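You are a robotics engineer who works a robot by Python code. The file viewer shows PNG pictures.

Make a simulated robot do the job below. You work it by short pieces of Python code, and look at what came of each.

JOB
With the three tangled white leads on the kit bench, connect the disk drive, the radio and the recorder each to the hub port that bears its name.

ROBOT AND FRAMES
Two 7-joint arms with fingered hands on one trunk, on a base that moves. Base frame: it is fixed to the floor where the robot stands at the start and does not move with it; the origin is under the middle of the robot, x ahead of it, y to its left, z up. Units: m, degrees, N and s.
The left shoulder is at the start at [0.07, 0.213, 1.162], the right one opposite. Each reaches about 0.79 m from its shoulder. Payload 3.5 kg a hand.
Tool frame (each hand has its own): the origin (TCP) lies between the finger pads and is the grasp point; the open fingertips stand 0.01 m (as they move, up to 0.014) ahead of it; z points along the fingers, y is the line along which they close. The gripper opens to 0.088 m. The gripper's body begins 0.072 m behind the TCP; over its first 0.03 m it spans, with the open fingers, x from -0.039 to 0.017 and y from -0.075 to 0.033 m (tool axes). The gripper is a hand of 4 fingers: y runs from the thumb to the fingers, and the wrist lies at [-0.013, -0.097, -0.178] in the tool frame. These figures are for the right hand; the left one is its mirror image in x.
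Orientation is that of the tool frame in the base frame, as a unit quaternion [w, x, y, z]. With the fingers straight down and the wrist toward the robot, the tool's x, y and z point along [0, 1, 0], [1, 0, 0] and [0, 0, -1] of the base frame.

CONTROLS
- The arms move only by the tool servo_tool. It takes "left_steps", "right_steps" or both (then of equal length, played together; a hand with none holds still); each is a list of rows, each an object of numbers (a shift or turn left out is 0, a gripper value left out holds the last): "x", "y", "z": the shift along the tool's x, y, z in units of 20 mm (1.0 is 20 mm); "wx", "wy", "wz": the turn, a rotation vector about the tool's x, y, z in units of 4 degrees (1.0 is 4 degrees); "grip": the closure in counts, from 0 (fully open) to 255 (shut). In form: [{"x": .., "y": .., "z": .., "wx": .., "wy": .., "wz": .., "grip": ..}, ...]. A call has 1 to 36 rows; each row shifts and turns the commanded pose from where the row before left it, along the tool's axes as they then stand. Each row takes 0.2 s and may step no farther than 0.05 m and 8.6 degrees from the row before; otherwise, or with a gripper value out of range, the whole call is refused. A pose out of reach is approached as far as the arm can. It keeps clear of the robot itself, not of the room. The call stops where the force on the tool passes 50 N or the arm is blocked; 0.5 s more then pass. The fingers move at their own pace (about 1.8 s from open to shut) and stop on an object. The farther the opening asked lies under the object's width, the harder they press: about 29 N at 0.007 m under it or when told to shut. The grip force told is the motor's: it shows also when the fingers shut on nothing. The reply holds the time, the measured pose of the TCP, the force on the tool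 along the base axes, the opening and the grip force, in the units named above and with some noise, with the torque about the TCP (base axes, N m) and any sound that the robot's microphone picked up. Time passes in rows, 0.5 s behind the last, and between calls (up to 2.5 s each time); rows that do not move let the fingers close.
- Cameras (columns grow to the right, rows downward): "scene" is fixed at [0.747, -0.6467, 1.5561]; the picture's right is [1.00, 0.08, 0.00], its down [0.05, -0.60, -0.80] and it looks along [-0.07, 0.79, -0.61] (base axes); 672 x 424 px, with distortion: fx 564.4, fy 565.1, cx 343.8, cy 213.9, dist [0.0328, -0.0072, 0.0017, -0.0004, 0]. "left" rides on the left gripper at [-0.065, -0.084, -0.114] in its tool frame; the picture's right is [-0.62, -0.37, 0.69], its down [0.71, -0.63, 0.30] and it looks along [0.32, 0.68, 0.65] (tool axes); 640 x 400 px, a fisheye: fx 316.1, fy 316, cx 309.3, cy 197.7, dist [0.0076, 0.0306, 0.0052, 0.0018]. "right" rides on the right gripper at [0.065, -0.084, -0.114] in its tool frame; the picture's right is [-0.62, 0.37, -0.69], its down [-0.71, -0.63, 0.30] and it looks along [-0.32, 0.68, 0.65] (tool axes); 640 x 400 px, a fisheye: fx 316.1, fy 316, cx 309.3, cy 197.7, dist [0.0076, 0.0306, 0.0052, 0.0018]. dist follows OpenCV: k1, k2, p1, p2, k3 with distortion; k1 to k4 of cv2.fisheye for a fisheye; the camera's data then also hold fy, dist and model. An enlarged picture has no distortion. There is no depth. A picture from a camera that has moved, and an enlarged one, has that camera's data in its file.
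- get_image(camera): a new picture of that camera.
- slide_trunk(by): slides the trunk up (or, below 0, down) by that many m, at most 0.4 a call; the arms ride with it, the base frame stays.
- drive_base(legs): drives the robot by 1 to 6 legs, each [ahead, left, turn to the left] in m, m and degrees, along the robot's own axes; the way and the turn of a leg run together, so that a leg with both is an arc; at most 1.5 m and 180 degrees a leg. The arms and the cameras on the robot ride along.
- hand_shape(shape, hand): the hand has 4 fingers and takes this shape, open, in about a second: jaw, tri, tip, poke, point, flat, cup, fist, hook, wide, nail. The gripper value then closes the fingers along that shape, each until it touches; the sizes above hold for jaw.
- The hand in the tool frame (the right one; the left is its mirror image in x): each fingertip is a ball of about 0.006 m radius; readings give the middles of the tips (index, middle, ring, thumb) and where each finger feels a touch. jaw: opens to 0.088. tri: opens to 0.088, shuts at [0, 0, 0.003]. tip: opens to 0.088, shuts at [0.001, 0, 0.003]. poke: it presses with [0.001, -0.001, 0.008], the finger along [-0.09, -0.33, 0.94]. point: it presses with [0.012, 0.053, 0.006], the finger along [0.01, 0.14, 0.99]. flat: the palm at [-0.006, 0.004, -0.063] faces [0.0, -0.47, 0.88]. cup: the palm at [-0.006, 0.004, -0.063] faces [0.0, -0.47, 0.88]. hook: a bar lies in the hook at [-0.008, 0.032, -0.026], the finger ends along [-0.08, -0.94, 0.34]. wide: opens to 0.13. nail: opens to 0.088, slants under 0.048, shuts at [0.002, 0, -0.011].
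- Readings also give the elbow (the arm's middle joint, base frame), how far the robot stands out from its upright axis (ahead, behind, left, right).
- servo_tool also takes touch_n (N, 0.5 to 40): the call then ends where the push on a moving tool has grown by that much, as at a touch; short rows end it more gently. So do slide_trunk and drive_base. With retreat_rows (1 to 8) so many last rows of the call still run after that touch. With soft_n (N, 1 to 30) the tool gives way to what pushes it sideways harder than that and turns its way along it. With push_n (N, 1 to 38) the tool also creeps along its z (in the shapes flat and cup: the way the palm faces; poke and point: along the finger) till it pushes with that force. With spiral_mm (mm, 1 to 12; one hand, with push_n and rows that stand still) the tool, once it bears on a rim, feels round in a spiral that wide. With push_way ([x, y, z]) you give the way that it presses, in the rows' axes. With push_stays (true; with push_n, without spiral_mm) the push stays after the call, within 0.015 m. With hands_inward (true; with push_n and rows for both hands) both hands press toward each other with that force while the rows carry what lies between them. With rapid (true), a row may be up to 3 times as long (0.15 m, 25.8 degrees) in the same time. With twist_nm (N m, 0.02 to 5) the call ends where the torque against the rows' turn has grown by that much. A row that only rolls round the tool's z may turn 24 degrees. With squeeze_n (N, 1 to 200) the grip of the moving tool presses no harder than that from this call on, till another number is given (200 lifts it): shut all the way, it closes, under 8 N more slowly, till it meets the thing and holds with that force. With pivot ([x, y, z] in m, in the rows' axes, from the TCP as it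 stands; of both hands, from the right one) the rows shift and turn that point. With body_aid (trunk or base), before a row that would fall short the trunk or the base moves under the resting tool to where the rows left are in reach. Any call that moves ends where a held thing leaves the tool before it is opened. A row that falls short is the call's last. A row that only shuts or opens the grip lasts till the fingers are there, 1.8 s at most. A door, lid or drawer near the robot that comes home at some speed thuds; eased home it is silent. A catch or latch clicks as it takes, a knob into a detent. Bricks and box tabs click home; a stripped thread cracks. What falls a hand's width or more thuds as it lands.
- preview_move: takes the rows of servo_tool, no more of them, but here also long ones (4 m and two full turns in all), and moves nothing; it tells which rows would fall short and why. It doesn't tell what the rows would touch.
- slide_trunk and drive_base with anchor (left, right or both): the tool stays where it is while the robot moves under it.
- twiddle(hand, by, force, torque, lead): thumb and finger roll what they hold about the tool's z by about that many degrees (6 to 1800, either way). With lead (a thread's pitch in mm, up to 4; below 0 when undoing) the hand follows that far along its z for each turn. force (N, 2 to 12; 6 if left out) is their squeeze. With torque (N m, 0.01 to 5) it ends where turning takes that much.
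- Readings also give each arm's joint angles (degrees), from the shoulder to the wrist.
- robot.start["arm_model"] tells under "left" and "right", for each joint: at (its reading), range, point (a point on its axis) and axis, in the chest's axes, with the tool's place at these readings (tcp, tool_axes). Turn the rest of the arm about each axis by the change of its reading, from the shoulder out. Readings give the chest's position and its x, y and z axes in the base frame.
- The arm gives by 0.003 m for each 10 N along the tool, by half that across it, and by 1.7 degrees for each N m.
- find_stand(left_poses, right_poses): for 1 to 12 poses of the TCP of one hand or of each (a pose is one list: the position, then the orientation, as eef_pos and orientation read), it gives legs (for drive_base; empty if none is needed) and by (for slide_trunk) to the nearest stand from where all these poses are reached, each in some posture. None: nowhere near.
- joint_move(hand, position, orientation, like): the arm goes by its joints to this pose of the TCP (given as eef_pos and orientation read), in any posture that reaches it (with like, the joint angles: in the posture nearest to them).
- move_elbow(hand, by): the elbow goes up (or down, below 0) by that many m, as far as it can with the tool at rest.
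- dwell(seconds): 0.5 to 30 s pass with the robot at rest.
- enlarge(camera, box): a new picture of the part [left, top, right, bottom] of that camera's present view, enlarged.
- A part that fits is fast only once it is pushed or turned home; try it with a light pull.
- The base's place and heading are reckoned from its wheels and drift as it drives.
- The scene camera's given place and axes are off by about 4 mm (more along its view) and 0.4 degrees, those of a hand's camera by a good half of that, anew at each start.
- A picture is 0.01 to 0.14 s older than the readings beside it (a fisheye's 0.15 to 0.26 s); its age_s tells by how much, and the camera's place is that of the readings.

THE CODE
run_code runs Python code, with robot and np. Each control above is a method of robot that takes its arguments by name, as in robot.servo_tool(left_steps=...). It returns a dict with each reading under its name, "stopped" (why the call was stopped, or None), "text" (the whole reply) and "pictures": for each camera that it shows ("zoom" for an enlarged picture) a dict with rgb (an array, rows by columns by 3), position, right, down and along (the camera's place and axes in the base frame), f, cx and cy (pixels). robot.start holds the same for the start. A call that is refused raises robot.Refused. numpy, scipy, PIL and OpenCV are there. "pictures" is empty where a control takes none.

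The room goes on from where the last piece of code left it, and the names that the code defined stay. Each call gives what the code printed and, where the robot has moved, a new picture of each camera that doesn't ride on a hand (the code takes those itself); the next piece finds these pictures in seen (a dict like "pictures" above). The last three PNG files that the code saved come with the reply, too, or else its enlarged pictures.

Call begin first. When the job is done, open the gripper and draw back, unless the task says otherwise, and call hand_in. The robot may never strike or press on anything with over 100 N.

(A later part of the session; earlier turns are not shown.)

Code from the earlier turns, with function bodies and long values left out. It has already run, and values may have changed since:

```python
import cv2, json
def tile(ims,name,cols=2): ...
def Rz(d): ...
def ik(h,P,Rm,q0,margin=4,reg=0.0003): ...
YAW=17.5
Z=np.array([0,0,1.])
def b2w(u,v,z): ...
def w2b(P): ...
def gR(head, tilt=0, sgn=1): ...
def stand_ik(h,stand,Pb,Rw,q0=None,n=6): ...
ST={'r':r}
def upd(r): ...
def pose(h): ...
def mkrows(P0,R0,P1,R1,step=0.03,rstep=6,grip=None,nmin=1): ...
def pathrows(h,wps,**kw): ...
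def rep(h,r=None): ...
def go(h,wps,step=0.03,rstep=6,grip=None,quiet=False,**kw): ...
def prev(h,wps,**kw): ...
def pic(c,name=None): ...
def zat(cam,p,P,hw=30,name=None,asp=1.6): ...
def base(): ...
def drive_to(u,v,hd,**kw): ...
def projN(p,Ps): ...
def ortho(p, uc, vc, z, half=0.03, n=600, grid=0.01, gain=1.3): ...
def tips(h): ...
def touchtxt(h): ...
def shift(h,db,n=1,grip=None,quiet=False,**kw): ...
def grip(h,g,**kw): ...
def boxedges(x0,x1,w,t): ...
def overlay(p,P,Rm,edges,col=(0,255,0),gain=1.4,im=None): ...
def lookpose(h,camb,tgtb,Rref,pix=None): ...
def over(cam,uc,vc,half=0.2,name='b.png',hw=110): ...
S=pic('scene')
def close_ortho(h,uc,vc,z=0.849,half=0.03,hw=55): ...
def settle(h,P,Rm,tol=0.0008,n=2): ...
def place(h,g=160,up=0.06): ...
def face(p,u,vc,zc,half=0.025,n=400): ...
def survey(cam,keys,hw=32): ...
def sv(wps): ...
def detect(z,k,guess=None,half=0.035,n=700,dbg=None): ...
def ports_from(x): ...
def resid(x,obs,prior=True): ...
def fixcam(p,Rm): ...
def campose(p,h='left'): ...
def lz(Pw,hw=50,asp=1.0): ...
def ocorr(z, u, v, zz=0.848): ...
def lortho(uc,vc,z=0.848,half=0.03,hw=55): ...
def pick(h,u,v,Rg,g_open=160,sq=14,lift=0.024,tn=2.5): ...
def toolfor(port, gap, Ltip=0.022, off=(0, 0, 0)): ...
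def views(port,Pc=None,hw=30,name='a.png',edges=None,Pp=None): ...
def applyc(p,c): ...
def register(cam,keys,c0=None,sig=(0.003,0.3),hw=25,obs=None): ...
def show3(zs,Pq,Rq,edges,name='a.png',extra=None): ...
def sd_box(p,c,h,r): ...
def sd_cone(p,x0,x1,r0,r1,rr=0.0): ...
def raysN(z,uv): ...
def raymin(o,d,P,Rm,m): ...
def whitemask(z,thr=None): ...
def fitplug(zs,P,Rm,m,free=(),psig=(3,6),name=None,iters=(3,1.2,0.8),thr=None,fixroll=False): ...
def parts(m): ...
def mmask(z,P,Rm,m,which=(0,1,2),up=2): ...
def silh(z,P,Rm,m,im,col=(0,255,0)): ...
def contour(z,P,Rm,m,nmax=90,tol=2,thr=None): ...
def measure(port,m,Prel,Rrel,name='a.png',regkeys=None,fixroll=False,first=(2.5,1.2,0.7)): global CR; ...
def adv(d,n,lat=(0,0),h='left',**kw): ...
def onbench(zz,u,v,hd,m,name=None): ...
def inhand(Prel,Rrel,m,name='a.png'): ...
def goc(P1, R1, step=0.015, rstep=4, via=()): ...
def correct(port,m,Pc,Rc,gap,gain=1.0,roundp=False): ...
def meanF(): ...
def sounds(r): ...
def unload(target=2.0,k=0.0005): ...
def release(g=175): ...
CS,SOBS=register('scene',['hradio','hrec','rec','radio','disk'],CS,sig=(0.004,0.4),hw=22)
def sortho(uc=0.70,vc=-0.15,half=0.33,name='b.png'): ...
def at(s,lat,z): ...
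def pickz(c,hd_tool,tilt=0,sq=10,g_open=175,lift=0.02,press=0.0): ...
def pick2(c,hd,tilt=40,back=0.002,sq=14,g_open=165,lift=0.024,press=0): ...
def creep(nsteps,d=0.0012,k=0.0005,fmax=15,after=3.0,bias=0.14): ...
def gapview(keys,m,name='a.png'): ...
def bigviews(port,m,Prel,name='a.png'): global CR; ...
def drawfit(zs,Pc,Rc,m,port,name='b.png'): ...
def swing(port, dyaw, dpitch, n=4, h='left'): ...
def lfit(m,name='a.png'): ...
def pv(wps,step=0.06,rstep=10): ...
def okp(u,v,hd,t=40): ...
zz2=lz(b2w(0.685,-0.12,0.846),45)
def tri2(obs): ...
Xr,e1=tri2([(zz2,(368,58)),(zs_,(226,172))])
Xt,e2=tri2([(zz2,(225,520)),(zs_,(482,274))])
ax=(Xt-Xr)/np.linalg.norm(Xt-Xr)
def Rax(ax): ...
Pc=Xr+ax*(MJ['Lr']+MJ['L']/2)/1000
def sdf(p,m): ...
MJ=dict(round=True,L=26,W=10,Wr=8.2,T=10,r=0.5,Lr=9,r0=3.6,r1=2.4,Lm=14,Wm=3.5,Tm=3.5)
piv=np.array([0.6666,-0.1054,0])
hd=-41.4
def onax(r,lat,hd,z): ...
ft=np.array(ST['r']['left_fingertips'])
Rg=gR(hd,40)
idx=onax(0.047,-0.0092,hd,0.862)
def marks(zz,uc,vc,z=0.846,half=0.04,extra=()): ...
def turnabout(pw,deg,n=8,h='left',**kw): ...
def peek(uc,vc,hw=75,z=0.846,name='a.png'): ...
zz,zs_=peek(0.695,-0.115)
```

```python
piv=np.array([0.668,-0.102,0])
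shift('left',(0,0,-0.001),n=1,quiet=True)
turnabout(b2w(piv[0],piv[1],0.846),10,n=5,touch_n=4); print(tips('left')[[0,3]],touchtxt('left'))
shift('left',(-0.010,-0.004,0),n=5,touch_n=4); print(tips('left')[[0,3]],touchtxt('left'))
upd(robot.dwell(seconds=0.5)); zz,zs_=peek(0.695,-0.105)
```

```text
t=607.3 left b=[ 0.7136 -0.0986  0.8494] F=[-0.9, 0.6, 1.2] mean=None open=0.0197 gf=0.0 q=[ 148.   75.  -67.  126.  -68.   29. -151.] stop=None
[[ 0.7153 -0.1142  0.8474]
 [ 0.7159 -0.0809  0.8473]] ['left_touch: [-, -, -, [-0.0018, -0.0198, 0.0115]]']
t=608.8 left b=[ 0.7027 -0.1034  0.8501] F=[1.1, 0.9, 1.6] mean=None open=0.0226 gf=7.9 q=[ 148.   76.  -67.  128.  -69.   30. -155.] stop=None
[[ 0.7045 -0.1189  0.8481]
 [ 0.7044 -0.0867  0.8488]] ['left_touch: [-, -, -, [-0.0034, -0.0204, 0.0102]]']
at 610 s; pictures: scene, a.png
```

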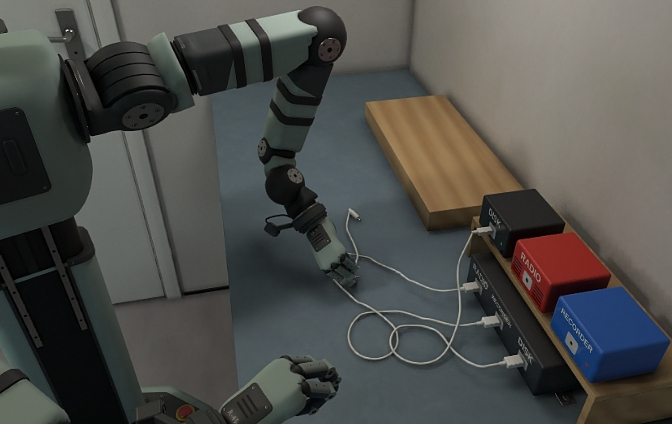

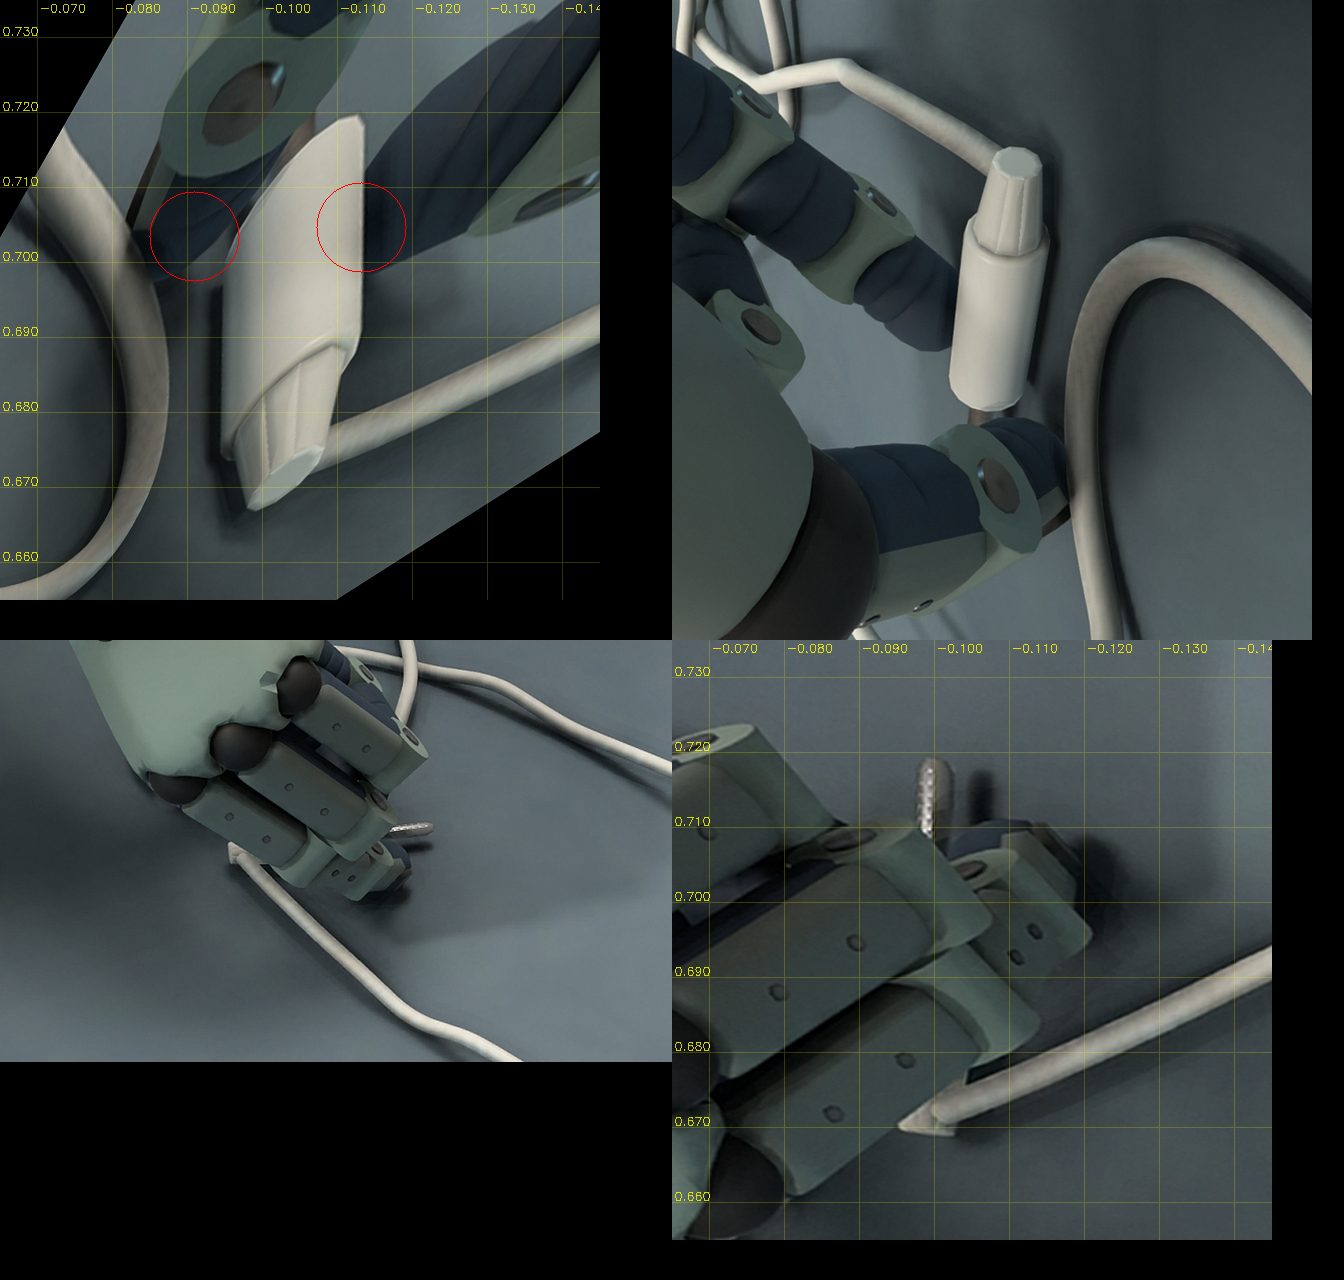

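```python
shift('left',(0,0,0.0006),n=1,quiet=True)
shift('left',(-0.0145,0.0005,0),n=7,touch_n=4); print(tips('left')[[0,3]],touchtxt('left'))
upd(robot.dwell(seconds=0.5)); zz,zs_=peek(0.69,-0.105); print(w2b(zz['tool'][0]))
```

```text
t=612.6 left b=[ 0.6887 -0.1021  0.8496] F=[0.3, 0.6, 0.0] mean=None open=0.02 gf=0.1 q=[ 148.   78.  -67.  130.  -72.   31. -160.] stop=None
[[ 0.6898 -0.1187  0.8475]
 [ 0.6912 -0.0858  0.8475]] []
[ 0.6883 -0.1029  0.85  ]
at 613 s; pictures: scene, a.png
```

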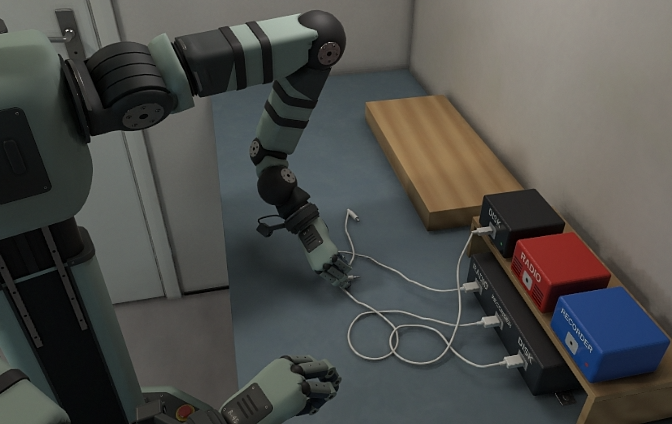

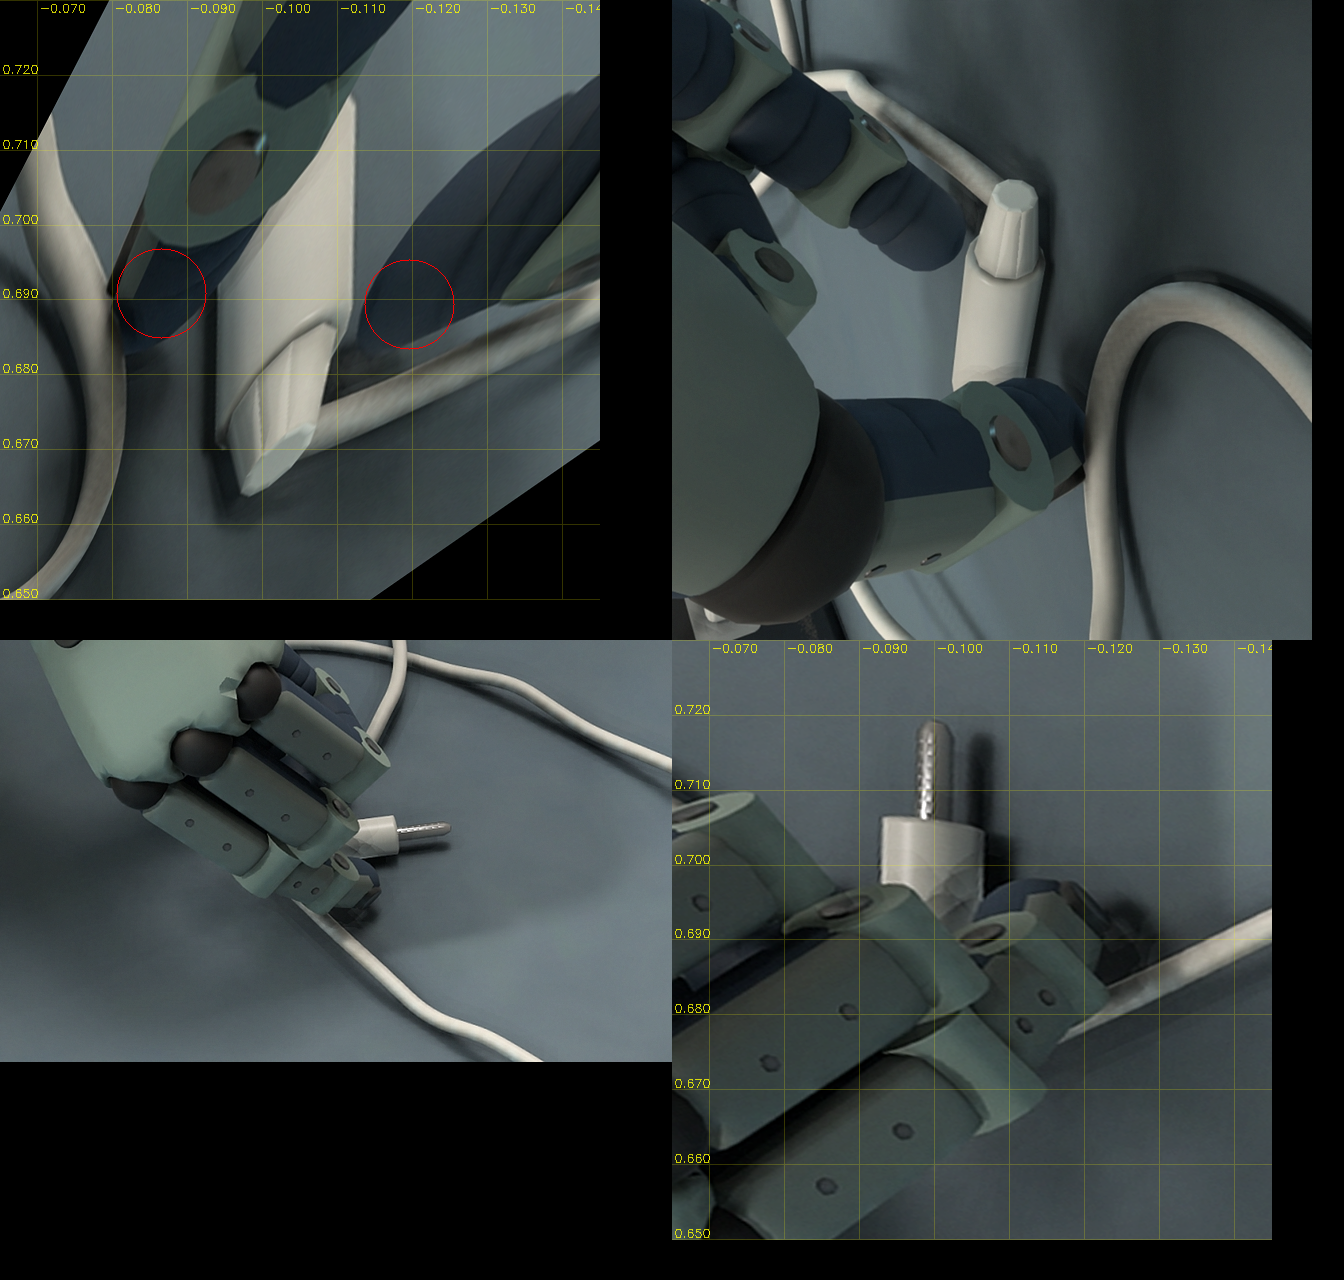

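```python
shift('left',(0,0.0005,-0.003),n=4,touch_n=2.0); print(tips('left')[[0,3]],touchtxt('left'))
Pk,Rk=campose(pic('left'),'left'); print(w2b(Pk))
grip('left',255,squeeze_n=12); upd(robot.dwell(seconds=0.8)); rep('left'); print(ST['r']['left_fingertips'],touchtxt('left'))
shift('left',(0,0,0.015),n=4); print(ST['r']['left_fingertips'],touchtxt('left'))
Prel=Rk.T@(b2w(0.6915,w2b(Pk)[1],0.8462)-Pk); Rrel=Rk.T@Rz(YAW+0.0); print(Prel)
upd(robot.dwell(seconds=0.5)); 
z1=lz(pose('left')[0],55); P,Rm=z1['tool']; z3=applyc(zat('scene',applyc(S,CS),P,20),CS)
tile([silh(z,P+Rm@Prel,Rm@Rrel,MJ,np.clip(z['rgb']*1.3,0,255).astype(np.uint8)) for z in (z1,z3)],'a.png')
```

```text
t=614.4 left b=[ 0.6892 -0.1038  0.8495] F=[-0.3, -0.2, -0.3] mean=None open=0.02 gf=0.1 q=[ 148.   78.  -67.  130.  -72.   31. -160.] stop=stopped in row 4 (left hand): the force on the tool changed by as much as was asked; the commanded pose now lies on the row's line, as far along as the tool got
[[ 0.6907 -0.1196  0.8469]
 [ 0.6918 -0.0875  0.8474]] []
[ 0.6898 -0.1028  0.8496]
t=616.4 left b=[ 0.6888 -0.104   0.8499] F=[-0.6, -0.4, 2.0] mean=[0.54, -0.23, 2.9] open=0.0001 gf=6.4 q=[ 148.   78.  -67.  130.  -72.   31. -160.] stop=None
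[[-0.0037, -0.0034, 0.0007], [0.0067, -0.0028, -0.0473], [0.0216, -0.005, -0.053], [0.0039, 0.0007, -0.0013]] []
t=617.5 left b=[ 0.6891 -0.1039  0.8495] F=[0.6, -0.4, -0.6] mean=[-0.06, -0.08, 0.28] open=0.0001 gf=12.0 q=[ 148.   78.  -67.  130.  -72.   31. -160.] stop=None
[[-0.003, -0.0063, -0.0001], [0.0072, -0.0017, -0.0477], [0.0212, -0.0043, -0.0541], [0.0053, 0.0033, -0.001]] []
t=618.7 left b=[ 0.6892 -0.1022  0.8664] F=[-0.1, 0.0, 0.4] mean=None open=0.0001 gf=12.0 q=[ 148.   75.  -69.  133.  -74.   30. -159.] stop=None
[[-0.003, -0.0063, -0.0001], [0.007, -0.002, -0.0491], [0.0206, -0.0029, -0.0551], [0.0045, 0.0043, -0.0006]] []
[-0.0008 -0.      0.0037]
at 619 s; pictures: scene, a.png
```

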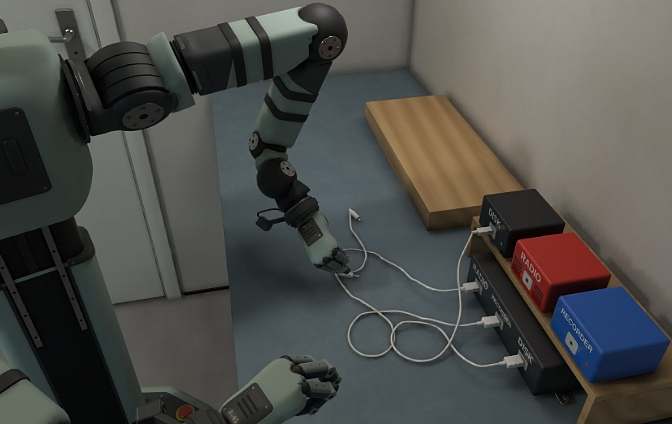

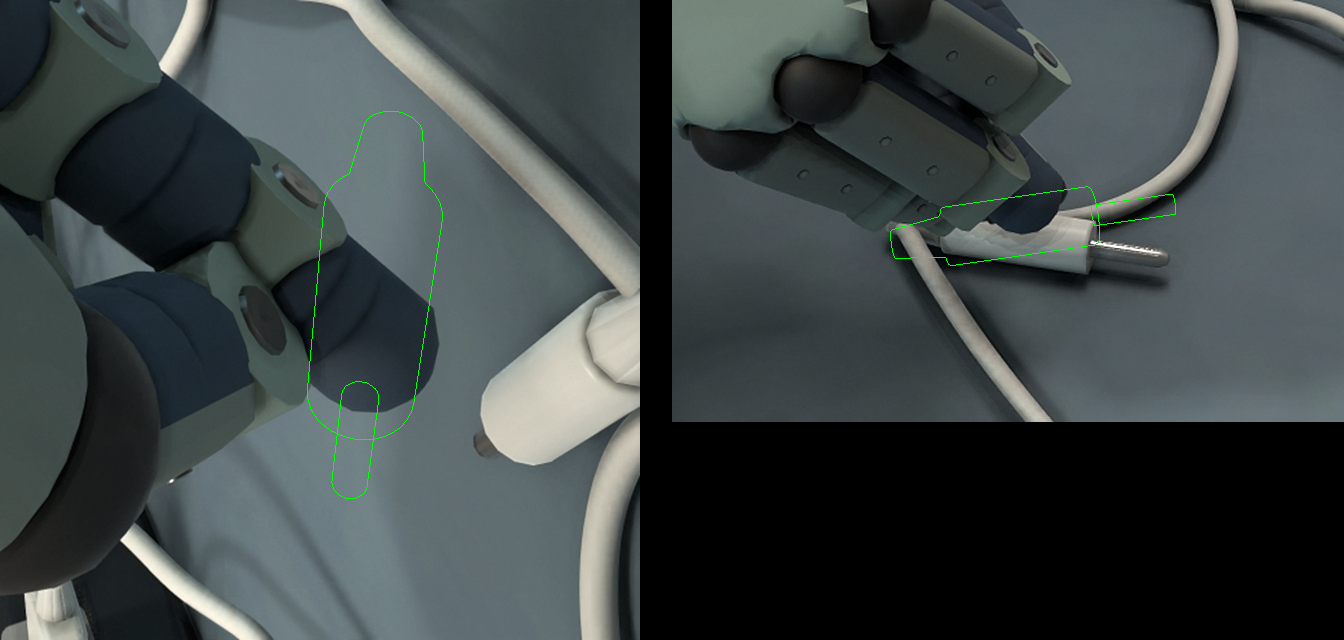

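```python
grip('left',185); go('left',[(b2w(0.705,-0.11,0.89),gR(-20,40))]); upd(robot.dwell(seconds=0.5)); zz,zs_=peek(0.69,-0.10,hw=70)
sortho(0.73,-0.06,0.2,'b.png')
```

```text
t=620.8 left b=[ 0.6893 -0.1021  0.8661] F=[0.1, -0.4, 0.1] mean=[-0.06, -0.04, 0.02] open=0.0236 gf=0.1 q=[ 148.   75.  -69.  133.  -74.   30. -159.] stop=None
[[0.0004, 0.0183, 0.0029], [0.0064, -0.0029, -0.039], [0.0206, -0.0062, -0.0453], [0.0004, -0.0196, 0.003]] []
t=622.0 left b=[ 0.7043 -0.1104  0.8889] F=[0.4, 0.5, 0.4] mean=None open=0.0236 gf=0.0 q=[ 144.   64.  -72.  126.  -73.   11. -153.] stop=None
   err mm [-0.7 -0.4 -1.1] deg 0.22
at 623 s; pictures: scene, a.png, b.png
```

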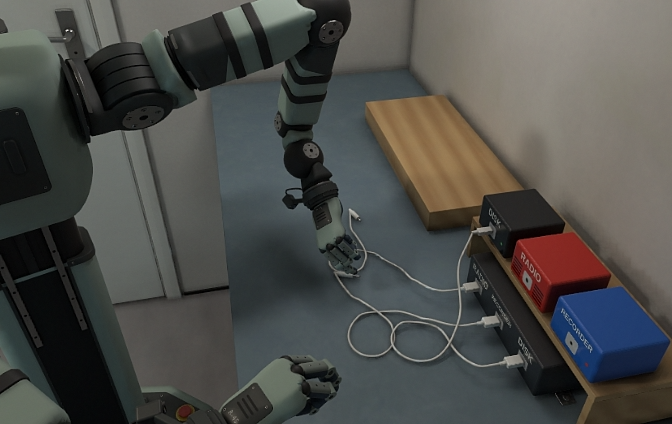

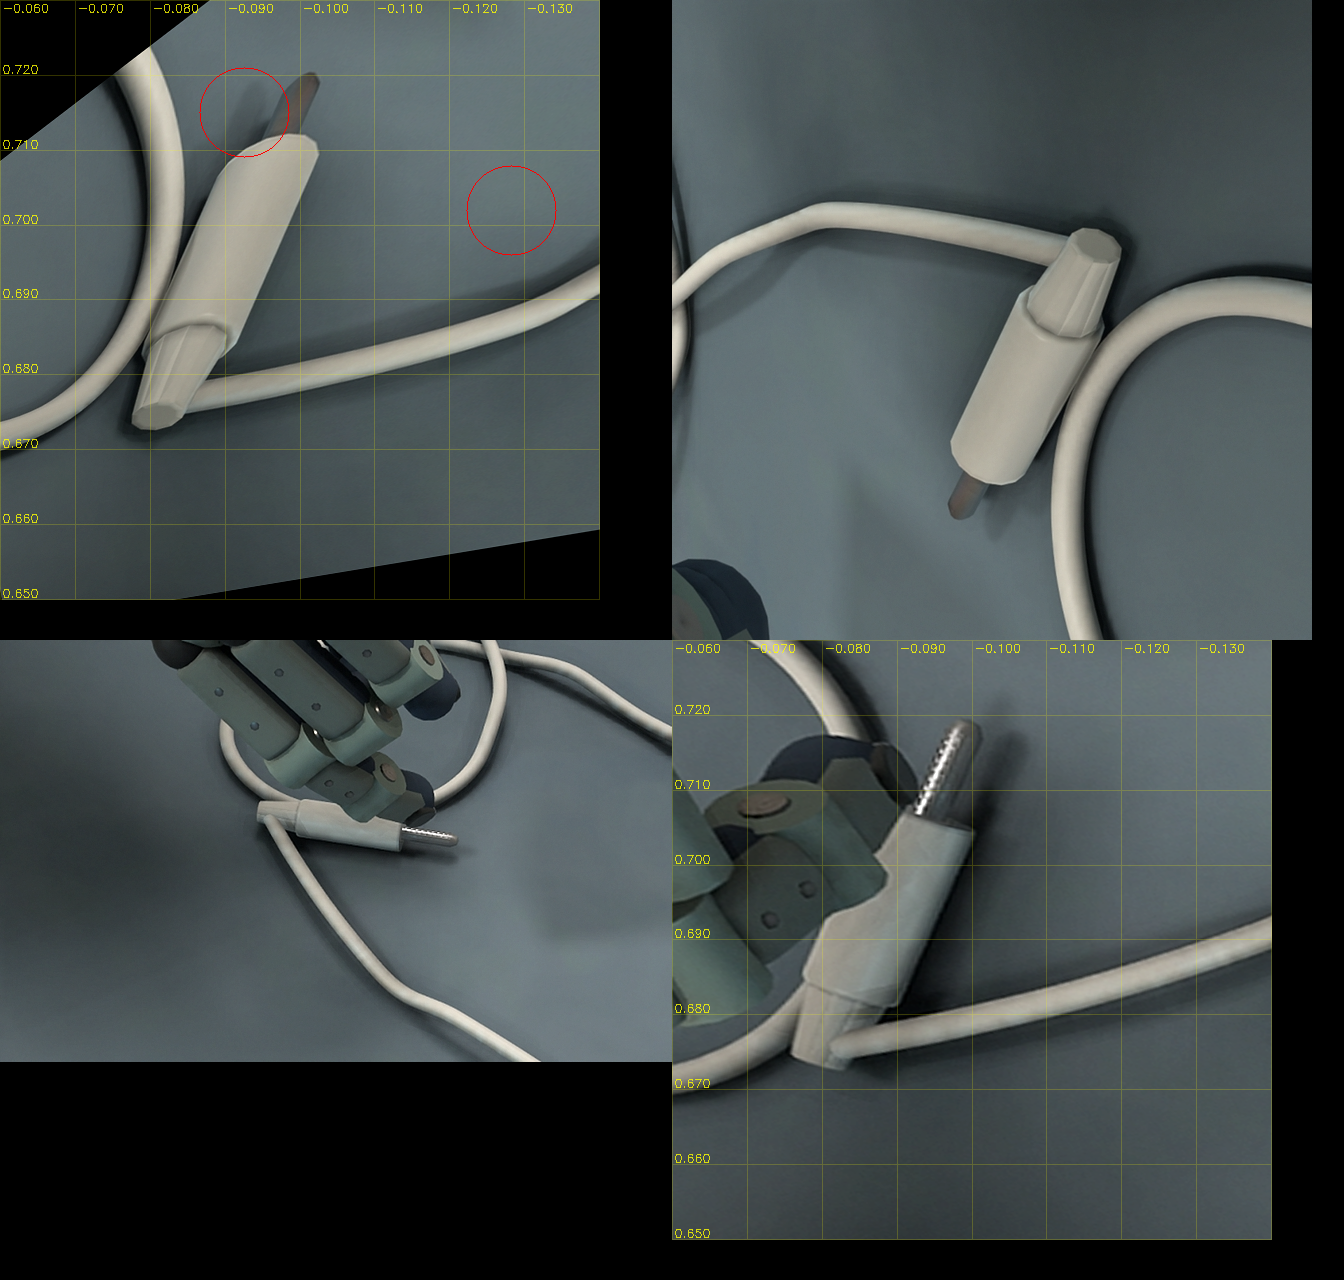

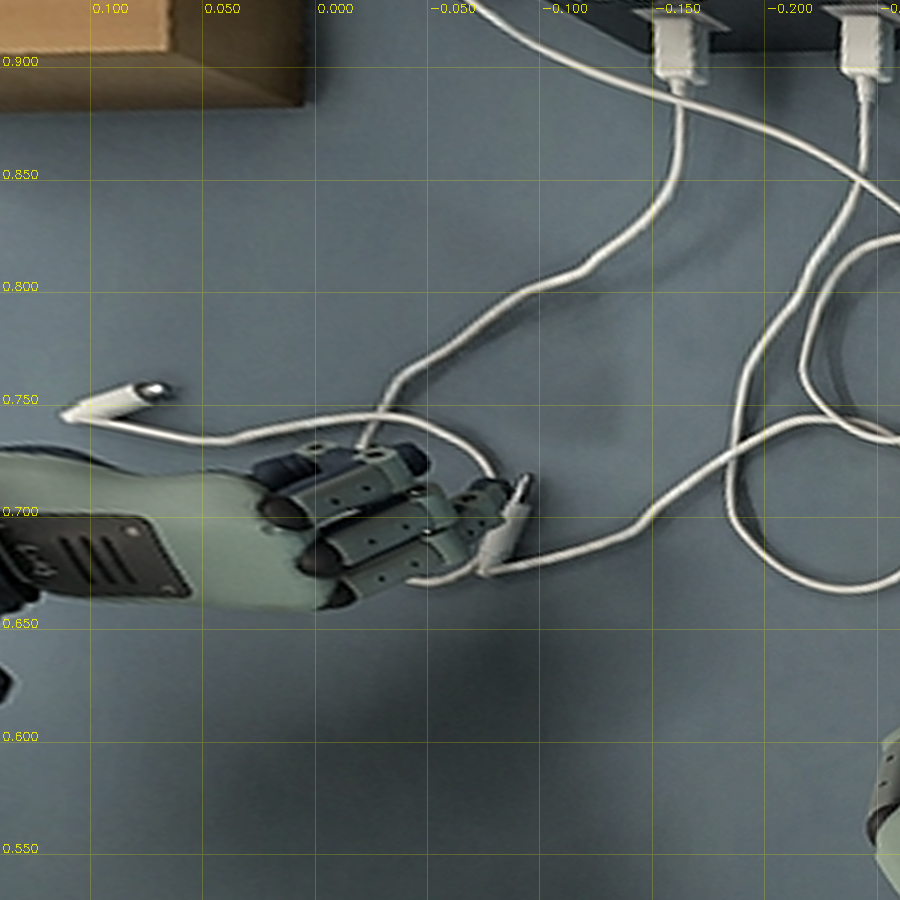

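```python
go('left',[(b2w(0.72,-0.14,0.92),gR(-20,40))],quiet=True)
r=upd(robot.hand_shape(shape='nail',hand='left')); print(r['left_fingertips'],r['left_opening'])
ims=[]
for g in (150,180,200,220):
    r=upd(robot.servo_tool(left_steps=[{'grip':g},{},{}])); print(g,r['left_opening'],r['left_fingertips'])
    if g in (180,220):
        z1=lz(pose('left')[0],70); z3=applyc(zat('scene',applyc(S,CS),pose('left')[0]+Z*0.01,28),CS)
        ims+= [np.clip(z['rgb']*1.5,0,255).astype(np.uint8) for z in (z1,z3)]
tile(ims,'a.png')
```

```text
[[-0.0005, 0.0491, 0.0013], [0.0072, -0.003, -0.0402], [0.0206, -0.0062, -0.0453], [-0.0001, -0.0501, 0.0013]] 0.0755
150 0.036 [[-0.0006, 0.0234, -0.0112], [0.0072, -0.003, -0.0402], [0.0206, -0.0062, -0.0453], [-0.0014, -0.025, -0.0112]]
180 0.0264 [[-0.0015, 0.0187, -0.0101], [0.0069, -0.003, -0.0386], [0.0206, -0.0062, -0.0453], [-0.0008, -0.0188, -0.0123]]
200 0.0192 [[-0.0021, 0.0148, -0.01], [0.0069, -0.003, -0.0386], [0.0206, -0.0062, -0.0453], [-0.0005, -0.0157, -0.0119]]
220 0.0116 [[-0.0027, 0.0112, -0.0098], [0.0076, -0.003, -0.04], [0.0206, -0.0062, -0.0453], [-0.0018, -0.0117, -0.0111]]
at 631 s; pictures: scene, a.png
```

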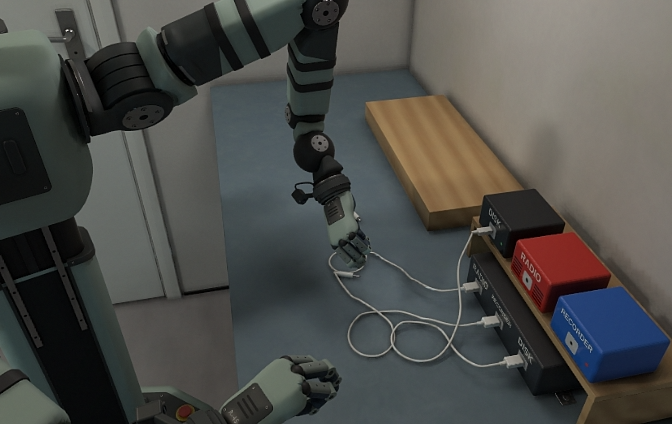

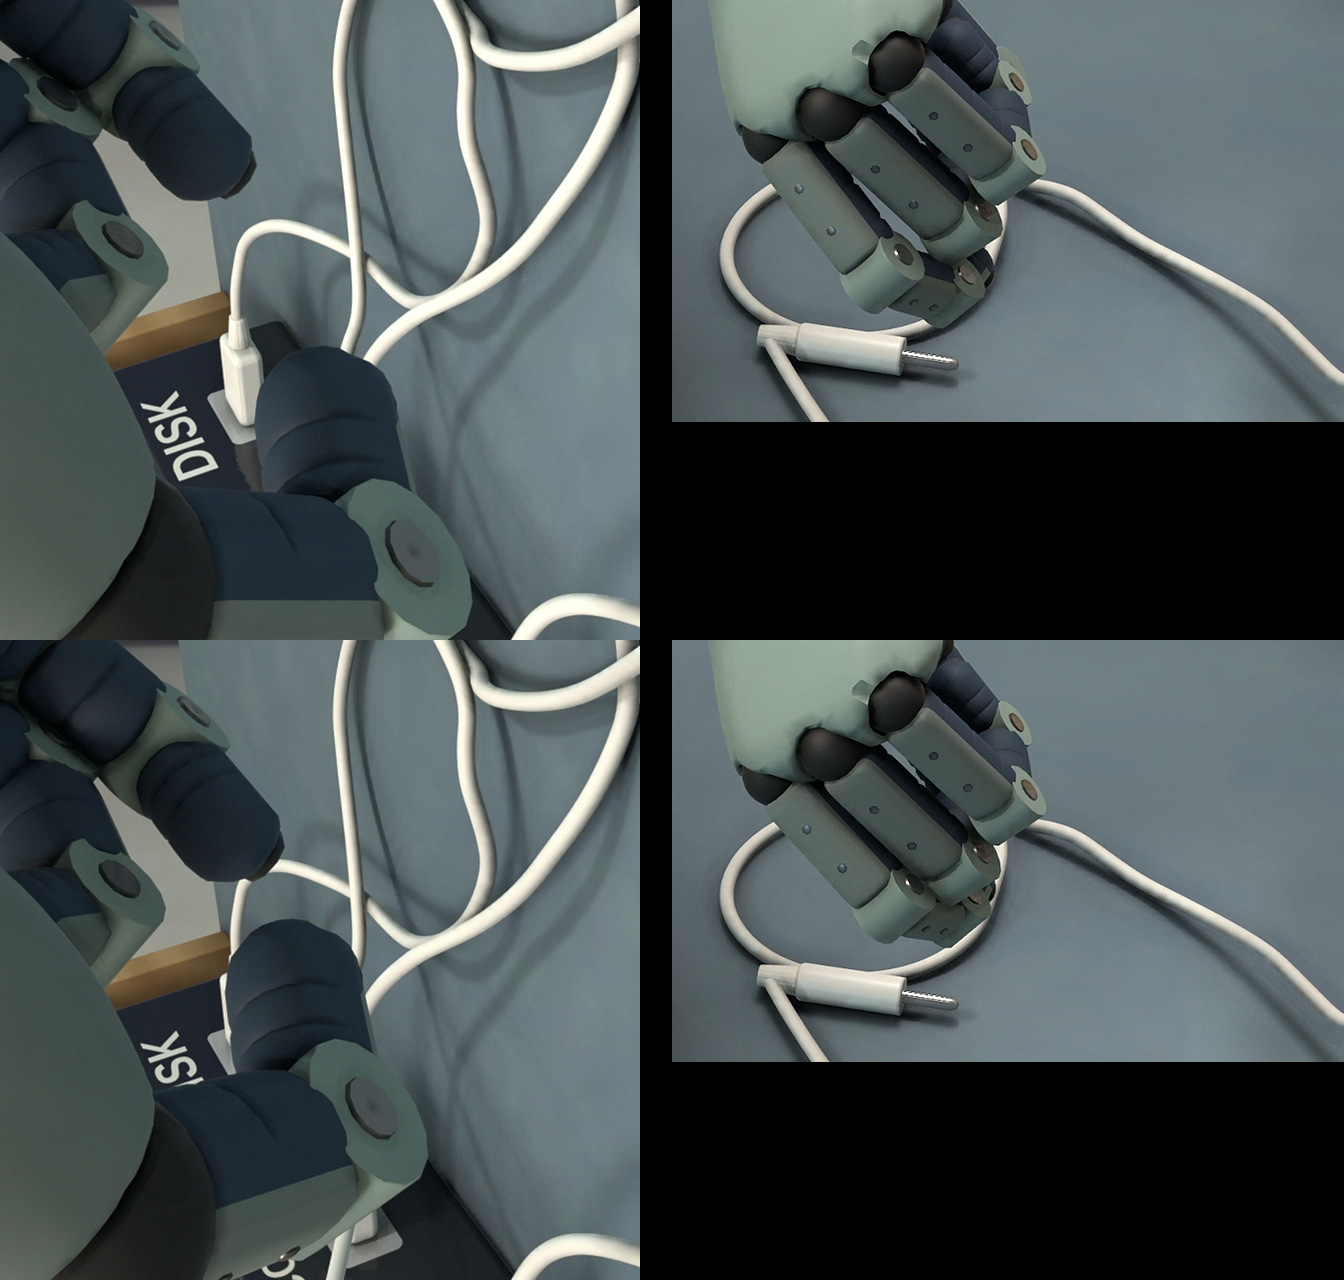

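```python
r=upd(robot.hand_shape(shape='tip',hand='left')); grip('left',195)
piv=np.array([0.674,-0.080,0]); hd=-24; Rg=gR(hd,40)
go('left',[(b2w(*onax(0.050,-0.006,hd,0.88)),Rg),(b2w(*onax(0.050,-0.006,hd,0.858)),Rg)],step=0.012)
shift('left',(0,0,-0.011),n=11,touch_n=2.0); print(tips('left')[[0,3]],touchtxt('left'))
shift('left',(0,0,0.0008),n=1,quiet=True)
shift('left',Rz(hd)@np.array([0,0.008,0]),n=3,touch_n=4)
grip('left',140); upd(robot.dwell(seconds=0.5))
shift('left',Rz(hd)@np.array([-0.008,0,0]),n=3,touch_n=4)
grip('left',200); upd(robot.dwell(seconds=0.5))
zz,zs_=peek(0.70,-0.09)
```

```text
t=634.2 left b=[ 0.7207 -0.14    0.9196] F=[-0.1, -0.3, 0.5] mean=[0.06, -0.18, 0.29] open=0.0217 gf=0.1 q=[ 146.   56.  -70.  128.  -70.   13. -146.] stop=None
[[-0.0011, 0.0162, 0.0028], [0.0066, -0.0026, -0.039], [0.0206, -0.0062, -0.0453], [-0.0003, -0.0155, 0.0021]] []
t=635.9 left b=[ 0.7184 -0.1069  0.8579] F=[0.1, -0.9, 0.0] mean=None open=0.0221 gf=0.1 q=[ 142.   70.  -67.  117.  -70.    7. -152.] stop=None
   err mm [ 1.2 -1.1 -0.1] deg 0.22
t=638.5 left b=[ 0.7175 -0.1057  0.8496] F=[-0.2, 0.4, 0.6] mean=None open=0.0216 gf=0.1 q=[ 142.   72.  -66.  115.  -68.    7. -152.] stop=stopped in row 11 (left hand): the force on the tool changed by as much as was asked; the commanded pose now lies on the row's line, as far along as the tool got
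[[ 0.7129 -0.1207  0.8478]
 [ 0.7262 -0.091   0.848 ]] []
t=639.9 left b=[ 0.7208 -0.0994  0.851 ] F=[-0.5, -0.5, 0.9] mean=None open=0.0216 gf=0.1 q=[ 142.   72.  -68.  114.  -70.    6. -152.] stop=None
t=641.4 left b=[ 0.7207 -0.0996  0.851 ] F=[0.5, -0.9, 0.0] mean=[0.03, -0.06, -0.34] open=0.0385 gf=0.0 q=[ 142.   72.  -67.  114.  -70.    6. -152.] stop=None
[[-0.0002, 0.0263, 0.0035], [0.0066, -0.0026, -0.039], [0.0206, -0.0062, -0.0453], [0.0004, -0.0267, 0.0022]] []
t=642.9 left b=[ 0.7136 -0.0958  0.8512] F=[0.1, -0.4, -0.7] mean=None open=0.0385 gf=0.1 q=[ 141.   72.  -68.  116.  -71.    6. -153.] stop=None
t=644.4 left b=[ 0.7136 -0.0958  0.8512] F=[0.5, -0.3, -0.3] mean=[0.22, 0.13, 0.18] open=0.02 gf=0.1 q=[ 141.   72.  -68.  116.  -71.    6. -153.] stop=None
[[0.0001, 0.0164, 0.0033], [0.0073, -0.0032, -0.0403], [0.0216, -0.0054, -0.0467], [-0.0004, -0.016, 0.0021]] []
at 645 s; pictures: scene, a.png
```

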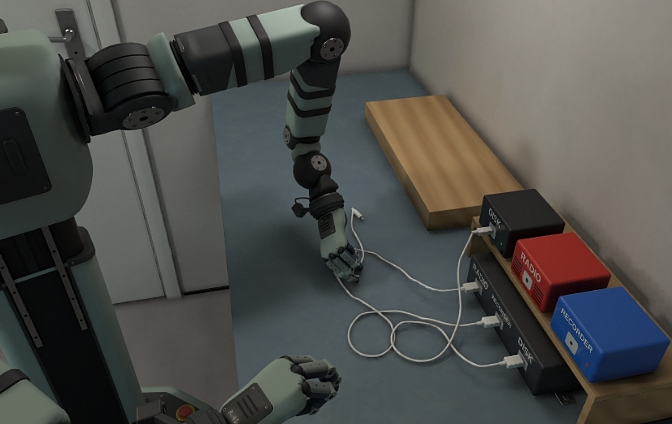

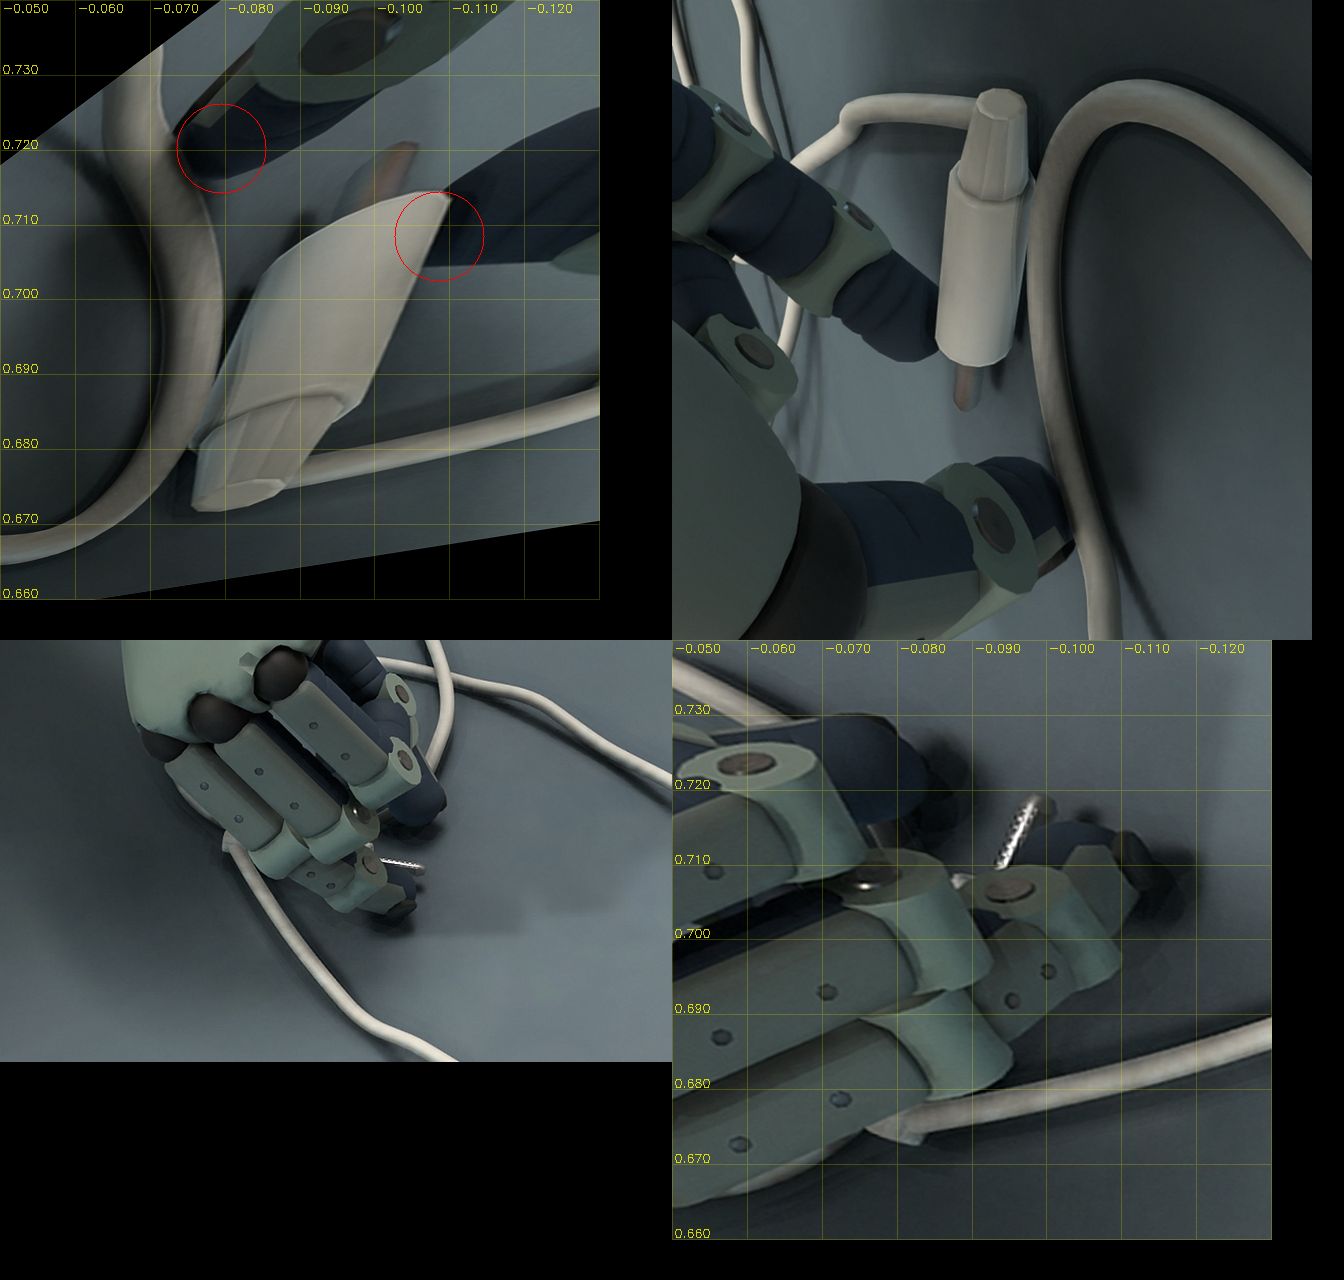

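```python
shift('left',Rz(hd)@np.array([0.002,0.006,-0.0008]),n=3,touch_n=4)
turnabout(b2w(piv[0],piv[1],0.846),14,n=6,touch_n=4); hd=-10
shift('left',Rz(hd)@np.array([0.0,-0.0075,0.0]),n=3,touch_n=4)
shift('left',Rz(hd)@np.array([-0.022,0.0,0.0]),n=9,touch_n=4); print(tips('left')[[0,3]],touchtxt('left'))
upd(robot.dwell(seconds=0.5)); zz,zs_=peek(0.695,-0.085); print(w2b(zz['tool'][0]))
```

```text
t=646.0 left b=[ 0.7173 -0.0919  0.8494] F=[0.2, 0.2, 0.2] mean=None open=0.02 gf=0.1 q=[ 141.   72.  -68.  114.  -72.    6. -152.] stop=None
t=647.7 left b=[ 0.7189 -0.0817  0.85  ] F=[0.7, -0.2, 0.1] mean=None open=0.0202 gf=0.1 q=[ 142.   74.  -69.  120.  -74.   18. -151.] stop=None
t=648.8 left b=[ 0.7178 -0.0881  0.8512] F=[-0.2, 0.2, -0.2] mean=None open=0.0203 gf=0.0 q=[ 142.   74.  -68.  121.  -72.   19. -152.] stop=None
t=651.1 left b=[ 0.6957 -0.0843  0.8499] F=[1.2, 1.0, 1.1] mean=None open=0.0202 gf=0.0 q=[ 141.   76.  -69.  125.  -76.   19. -158.] stop=None
[[ 0.6952 -0.0997  0.8472]
 [ 0.7003 -0.0672  0.848 ]] []
[ 0.6963 -0.0835  0.8484]
at 652 s; pictures: scene, a.png
```

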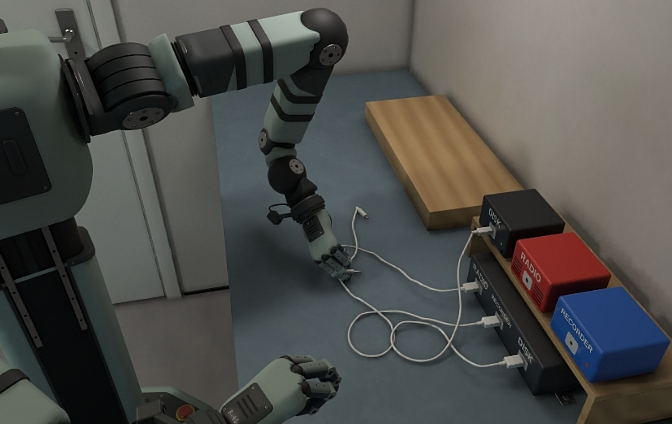

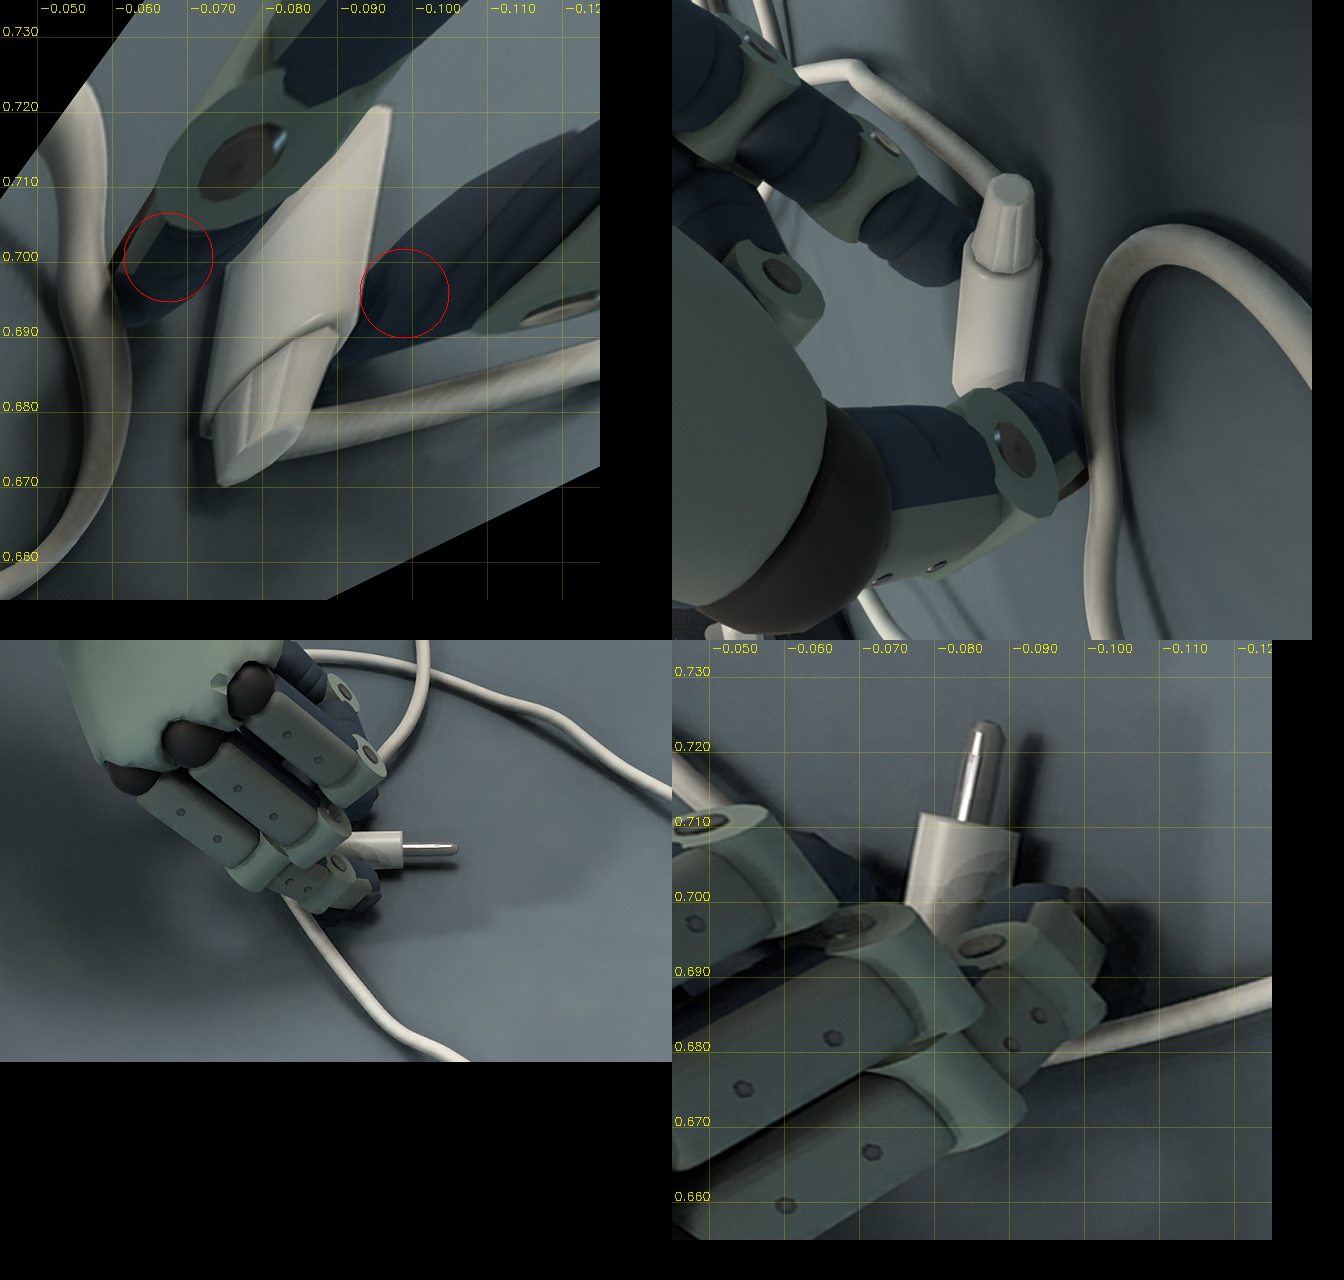

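```python
shift('left',Rz(hd)@np.array([-0.001,0.0,0.0]),n=1,quiet=True)
grip('left',215)
shift('left',(0,0.0,-0.003),n=4,touch_n=2.5); print(tips('left')[[0,3]],touchtxt('left'))
Pk,Rk=campose(pic('left'),'left'); print(w2b(Pk))
grip('left',255,squeeze_n=3); upd(robot.dwell(seconds=0.8)); rep('left'); print(ST['r']['left_fingertips'],touchtxt('left'))
zz,zs_=peek(0.695,-0.085,hw=55)
```

```text
t=653.8 left b=[ 0.6938 -0.0835  0.8498] F=[-0.2, 0.5, -0.3] mean=[0.13, -0.07, 0.01] open=0.0116 gf=0.1 q=[ 141.   76.  -69.  125.  -76.   20. -158.] stop=None
[[0.0005, 0.0117, 0.0028], [0.0073, -0.0032, -0.0403], [0.0216, -0.0054, -0.0467], [-0.0006, -0.0119, 0.0027]] []
t=655.4 left b=[ 0.6957 -0.0844  0.8507] F=[-0.4, 0.1, 1.4] mean=None open=0.0119 gf=0.1 q=[ 141.   76.  -69.  125.  -76.   20. -158.] stop=stopped in row 4 (left hand): the force on the tool changed by as much as was asked; the commanded pose now lies on the row's line, as far along as the tool got
[[ 0.6967 -0.0978  0.8482]
 [ 0.7004 -0.0711  0.849 ]] ['left_touch: [[-0.0033, 0.0148, 0.0107], -, -, -]']
[ 0.695  -0.0837  0.8498]
t=656.5 left b=[ 0.6957 -0.0848  0.8512] F=[-0.2, 0.1, 1.5] mean=[0.13, -0.72, 2.92] open=0.0002 gf=3.2 q=[ 141.   76.  -69.  125.  -76.   20. -158.] stop=None
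[[-0.0011, 0.0072, 0.0036], [0.0076, -0.0028, -0.042], [0.021, -0.0058, -0.0495], [0.0004, -0.0089, 0.0027]] ['left_touch: [[-0.0008, 0.0048, 0.006], -, -, [-0.0006, -0.0051, 0.0039]]']
t=657.4 left b=[ 0.6956 -0.0848  0.8511] F=[0.3, 0.0, 3.6] mean=[0.3, -0.59, 2.96] open=0.0002 gf=2.9 q=[ 141.   76.  -69.  125.  -76.   20. -158.] stop=None
[[-0.0011, 0.0072, 0.0036], [0.0073, -0.0031, -0.0444], [0.0205, -0.0047, -0.0515], [0.0003, -0.0093, 0.0032]] ['left_touch: [[-0.0012, 0.0047, 0.0061], -, -, [-0.0008, -0.0047, 0.0044]]']
at 657 s; pictures: scene, a.png
```

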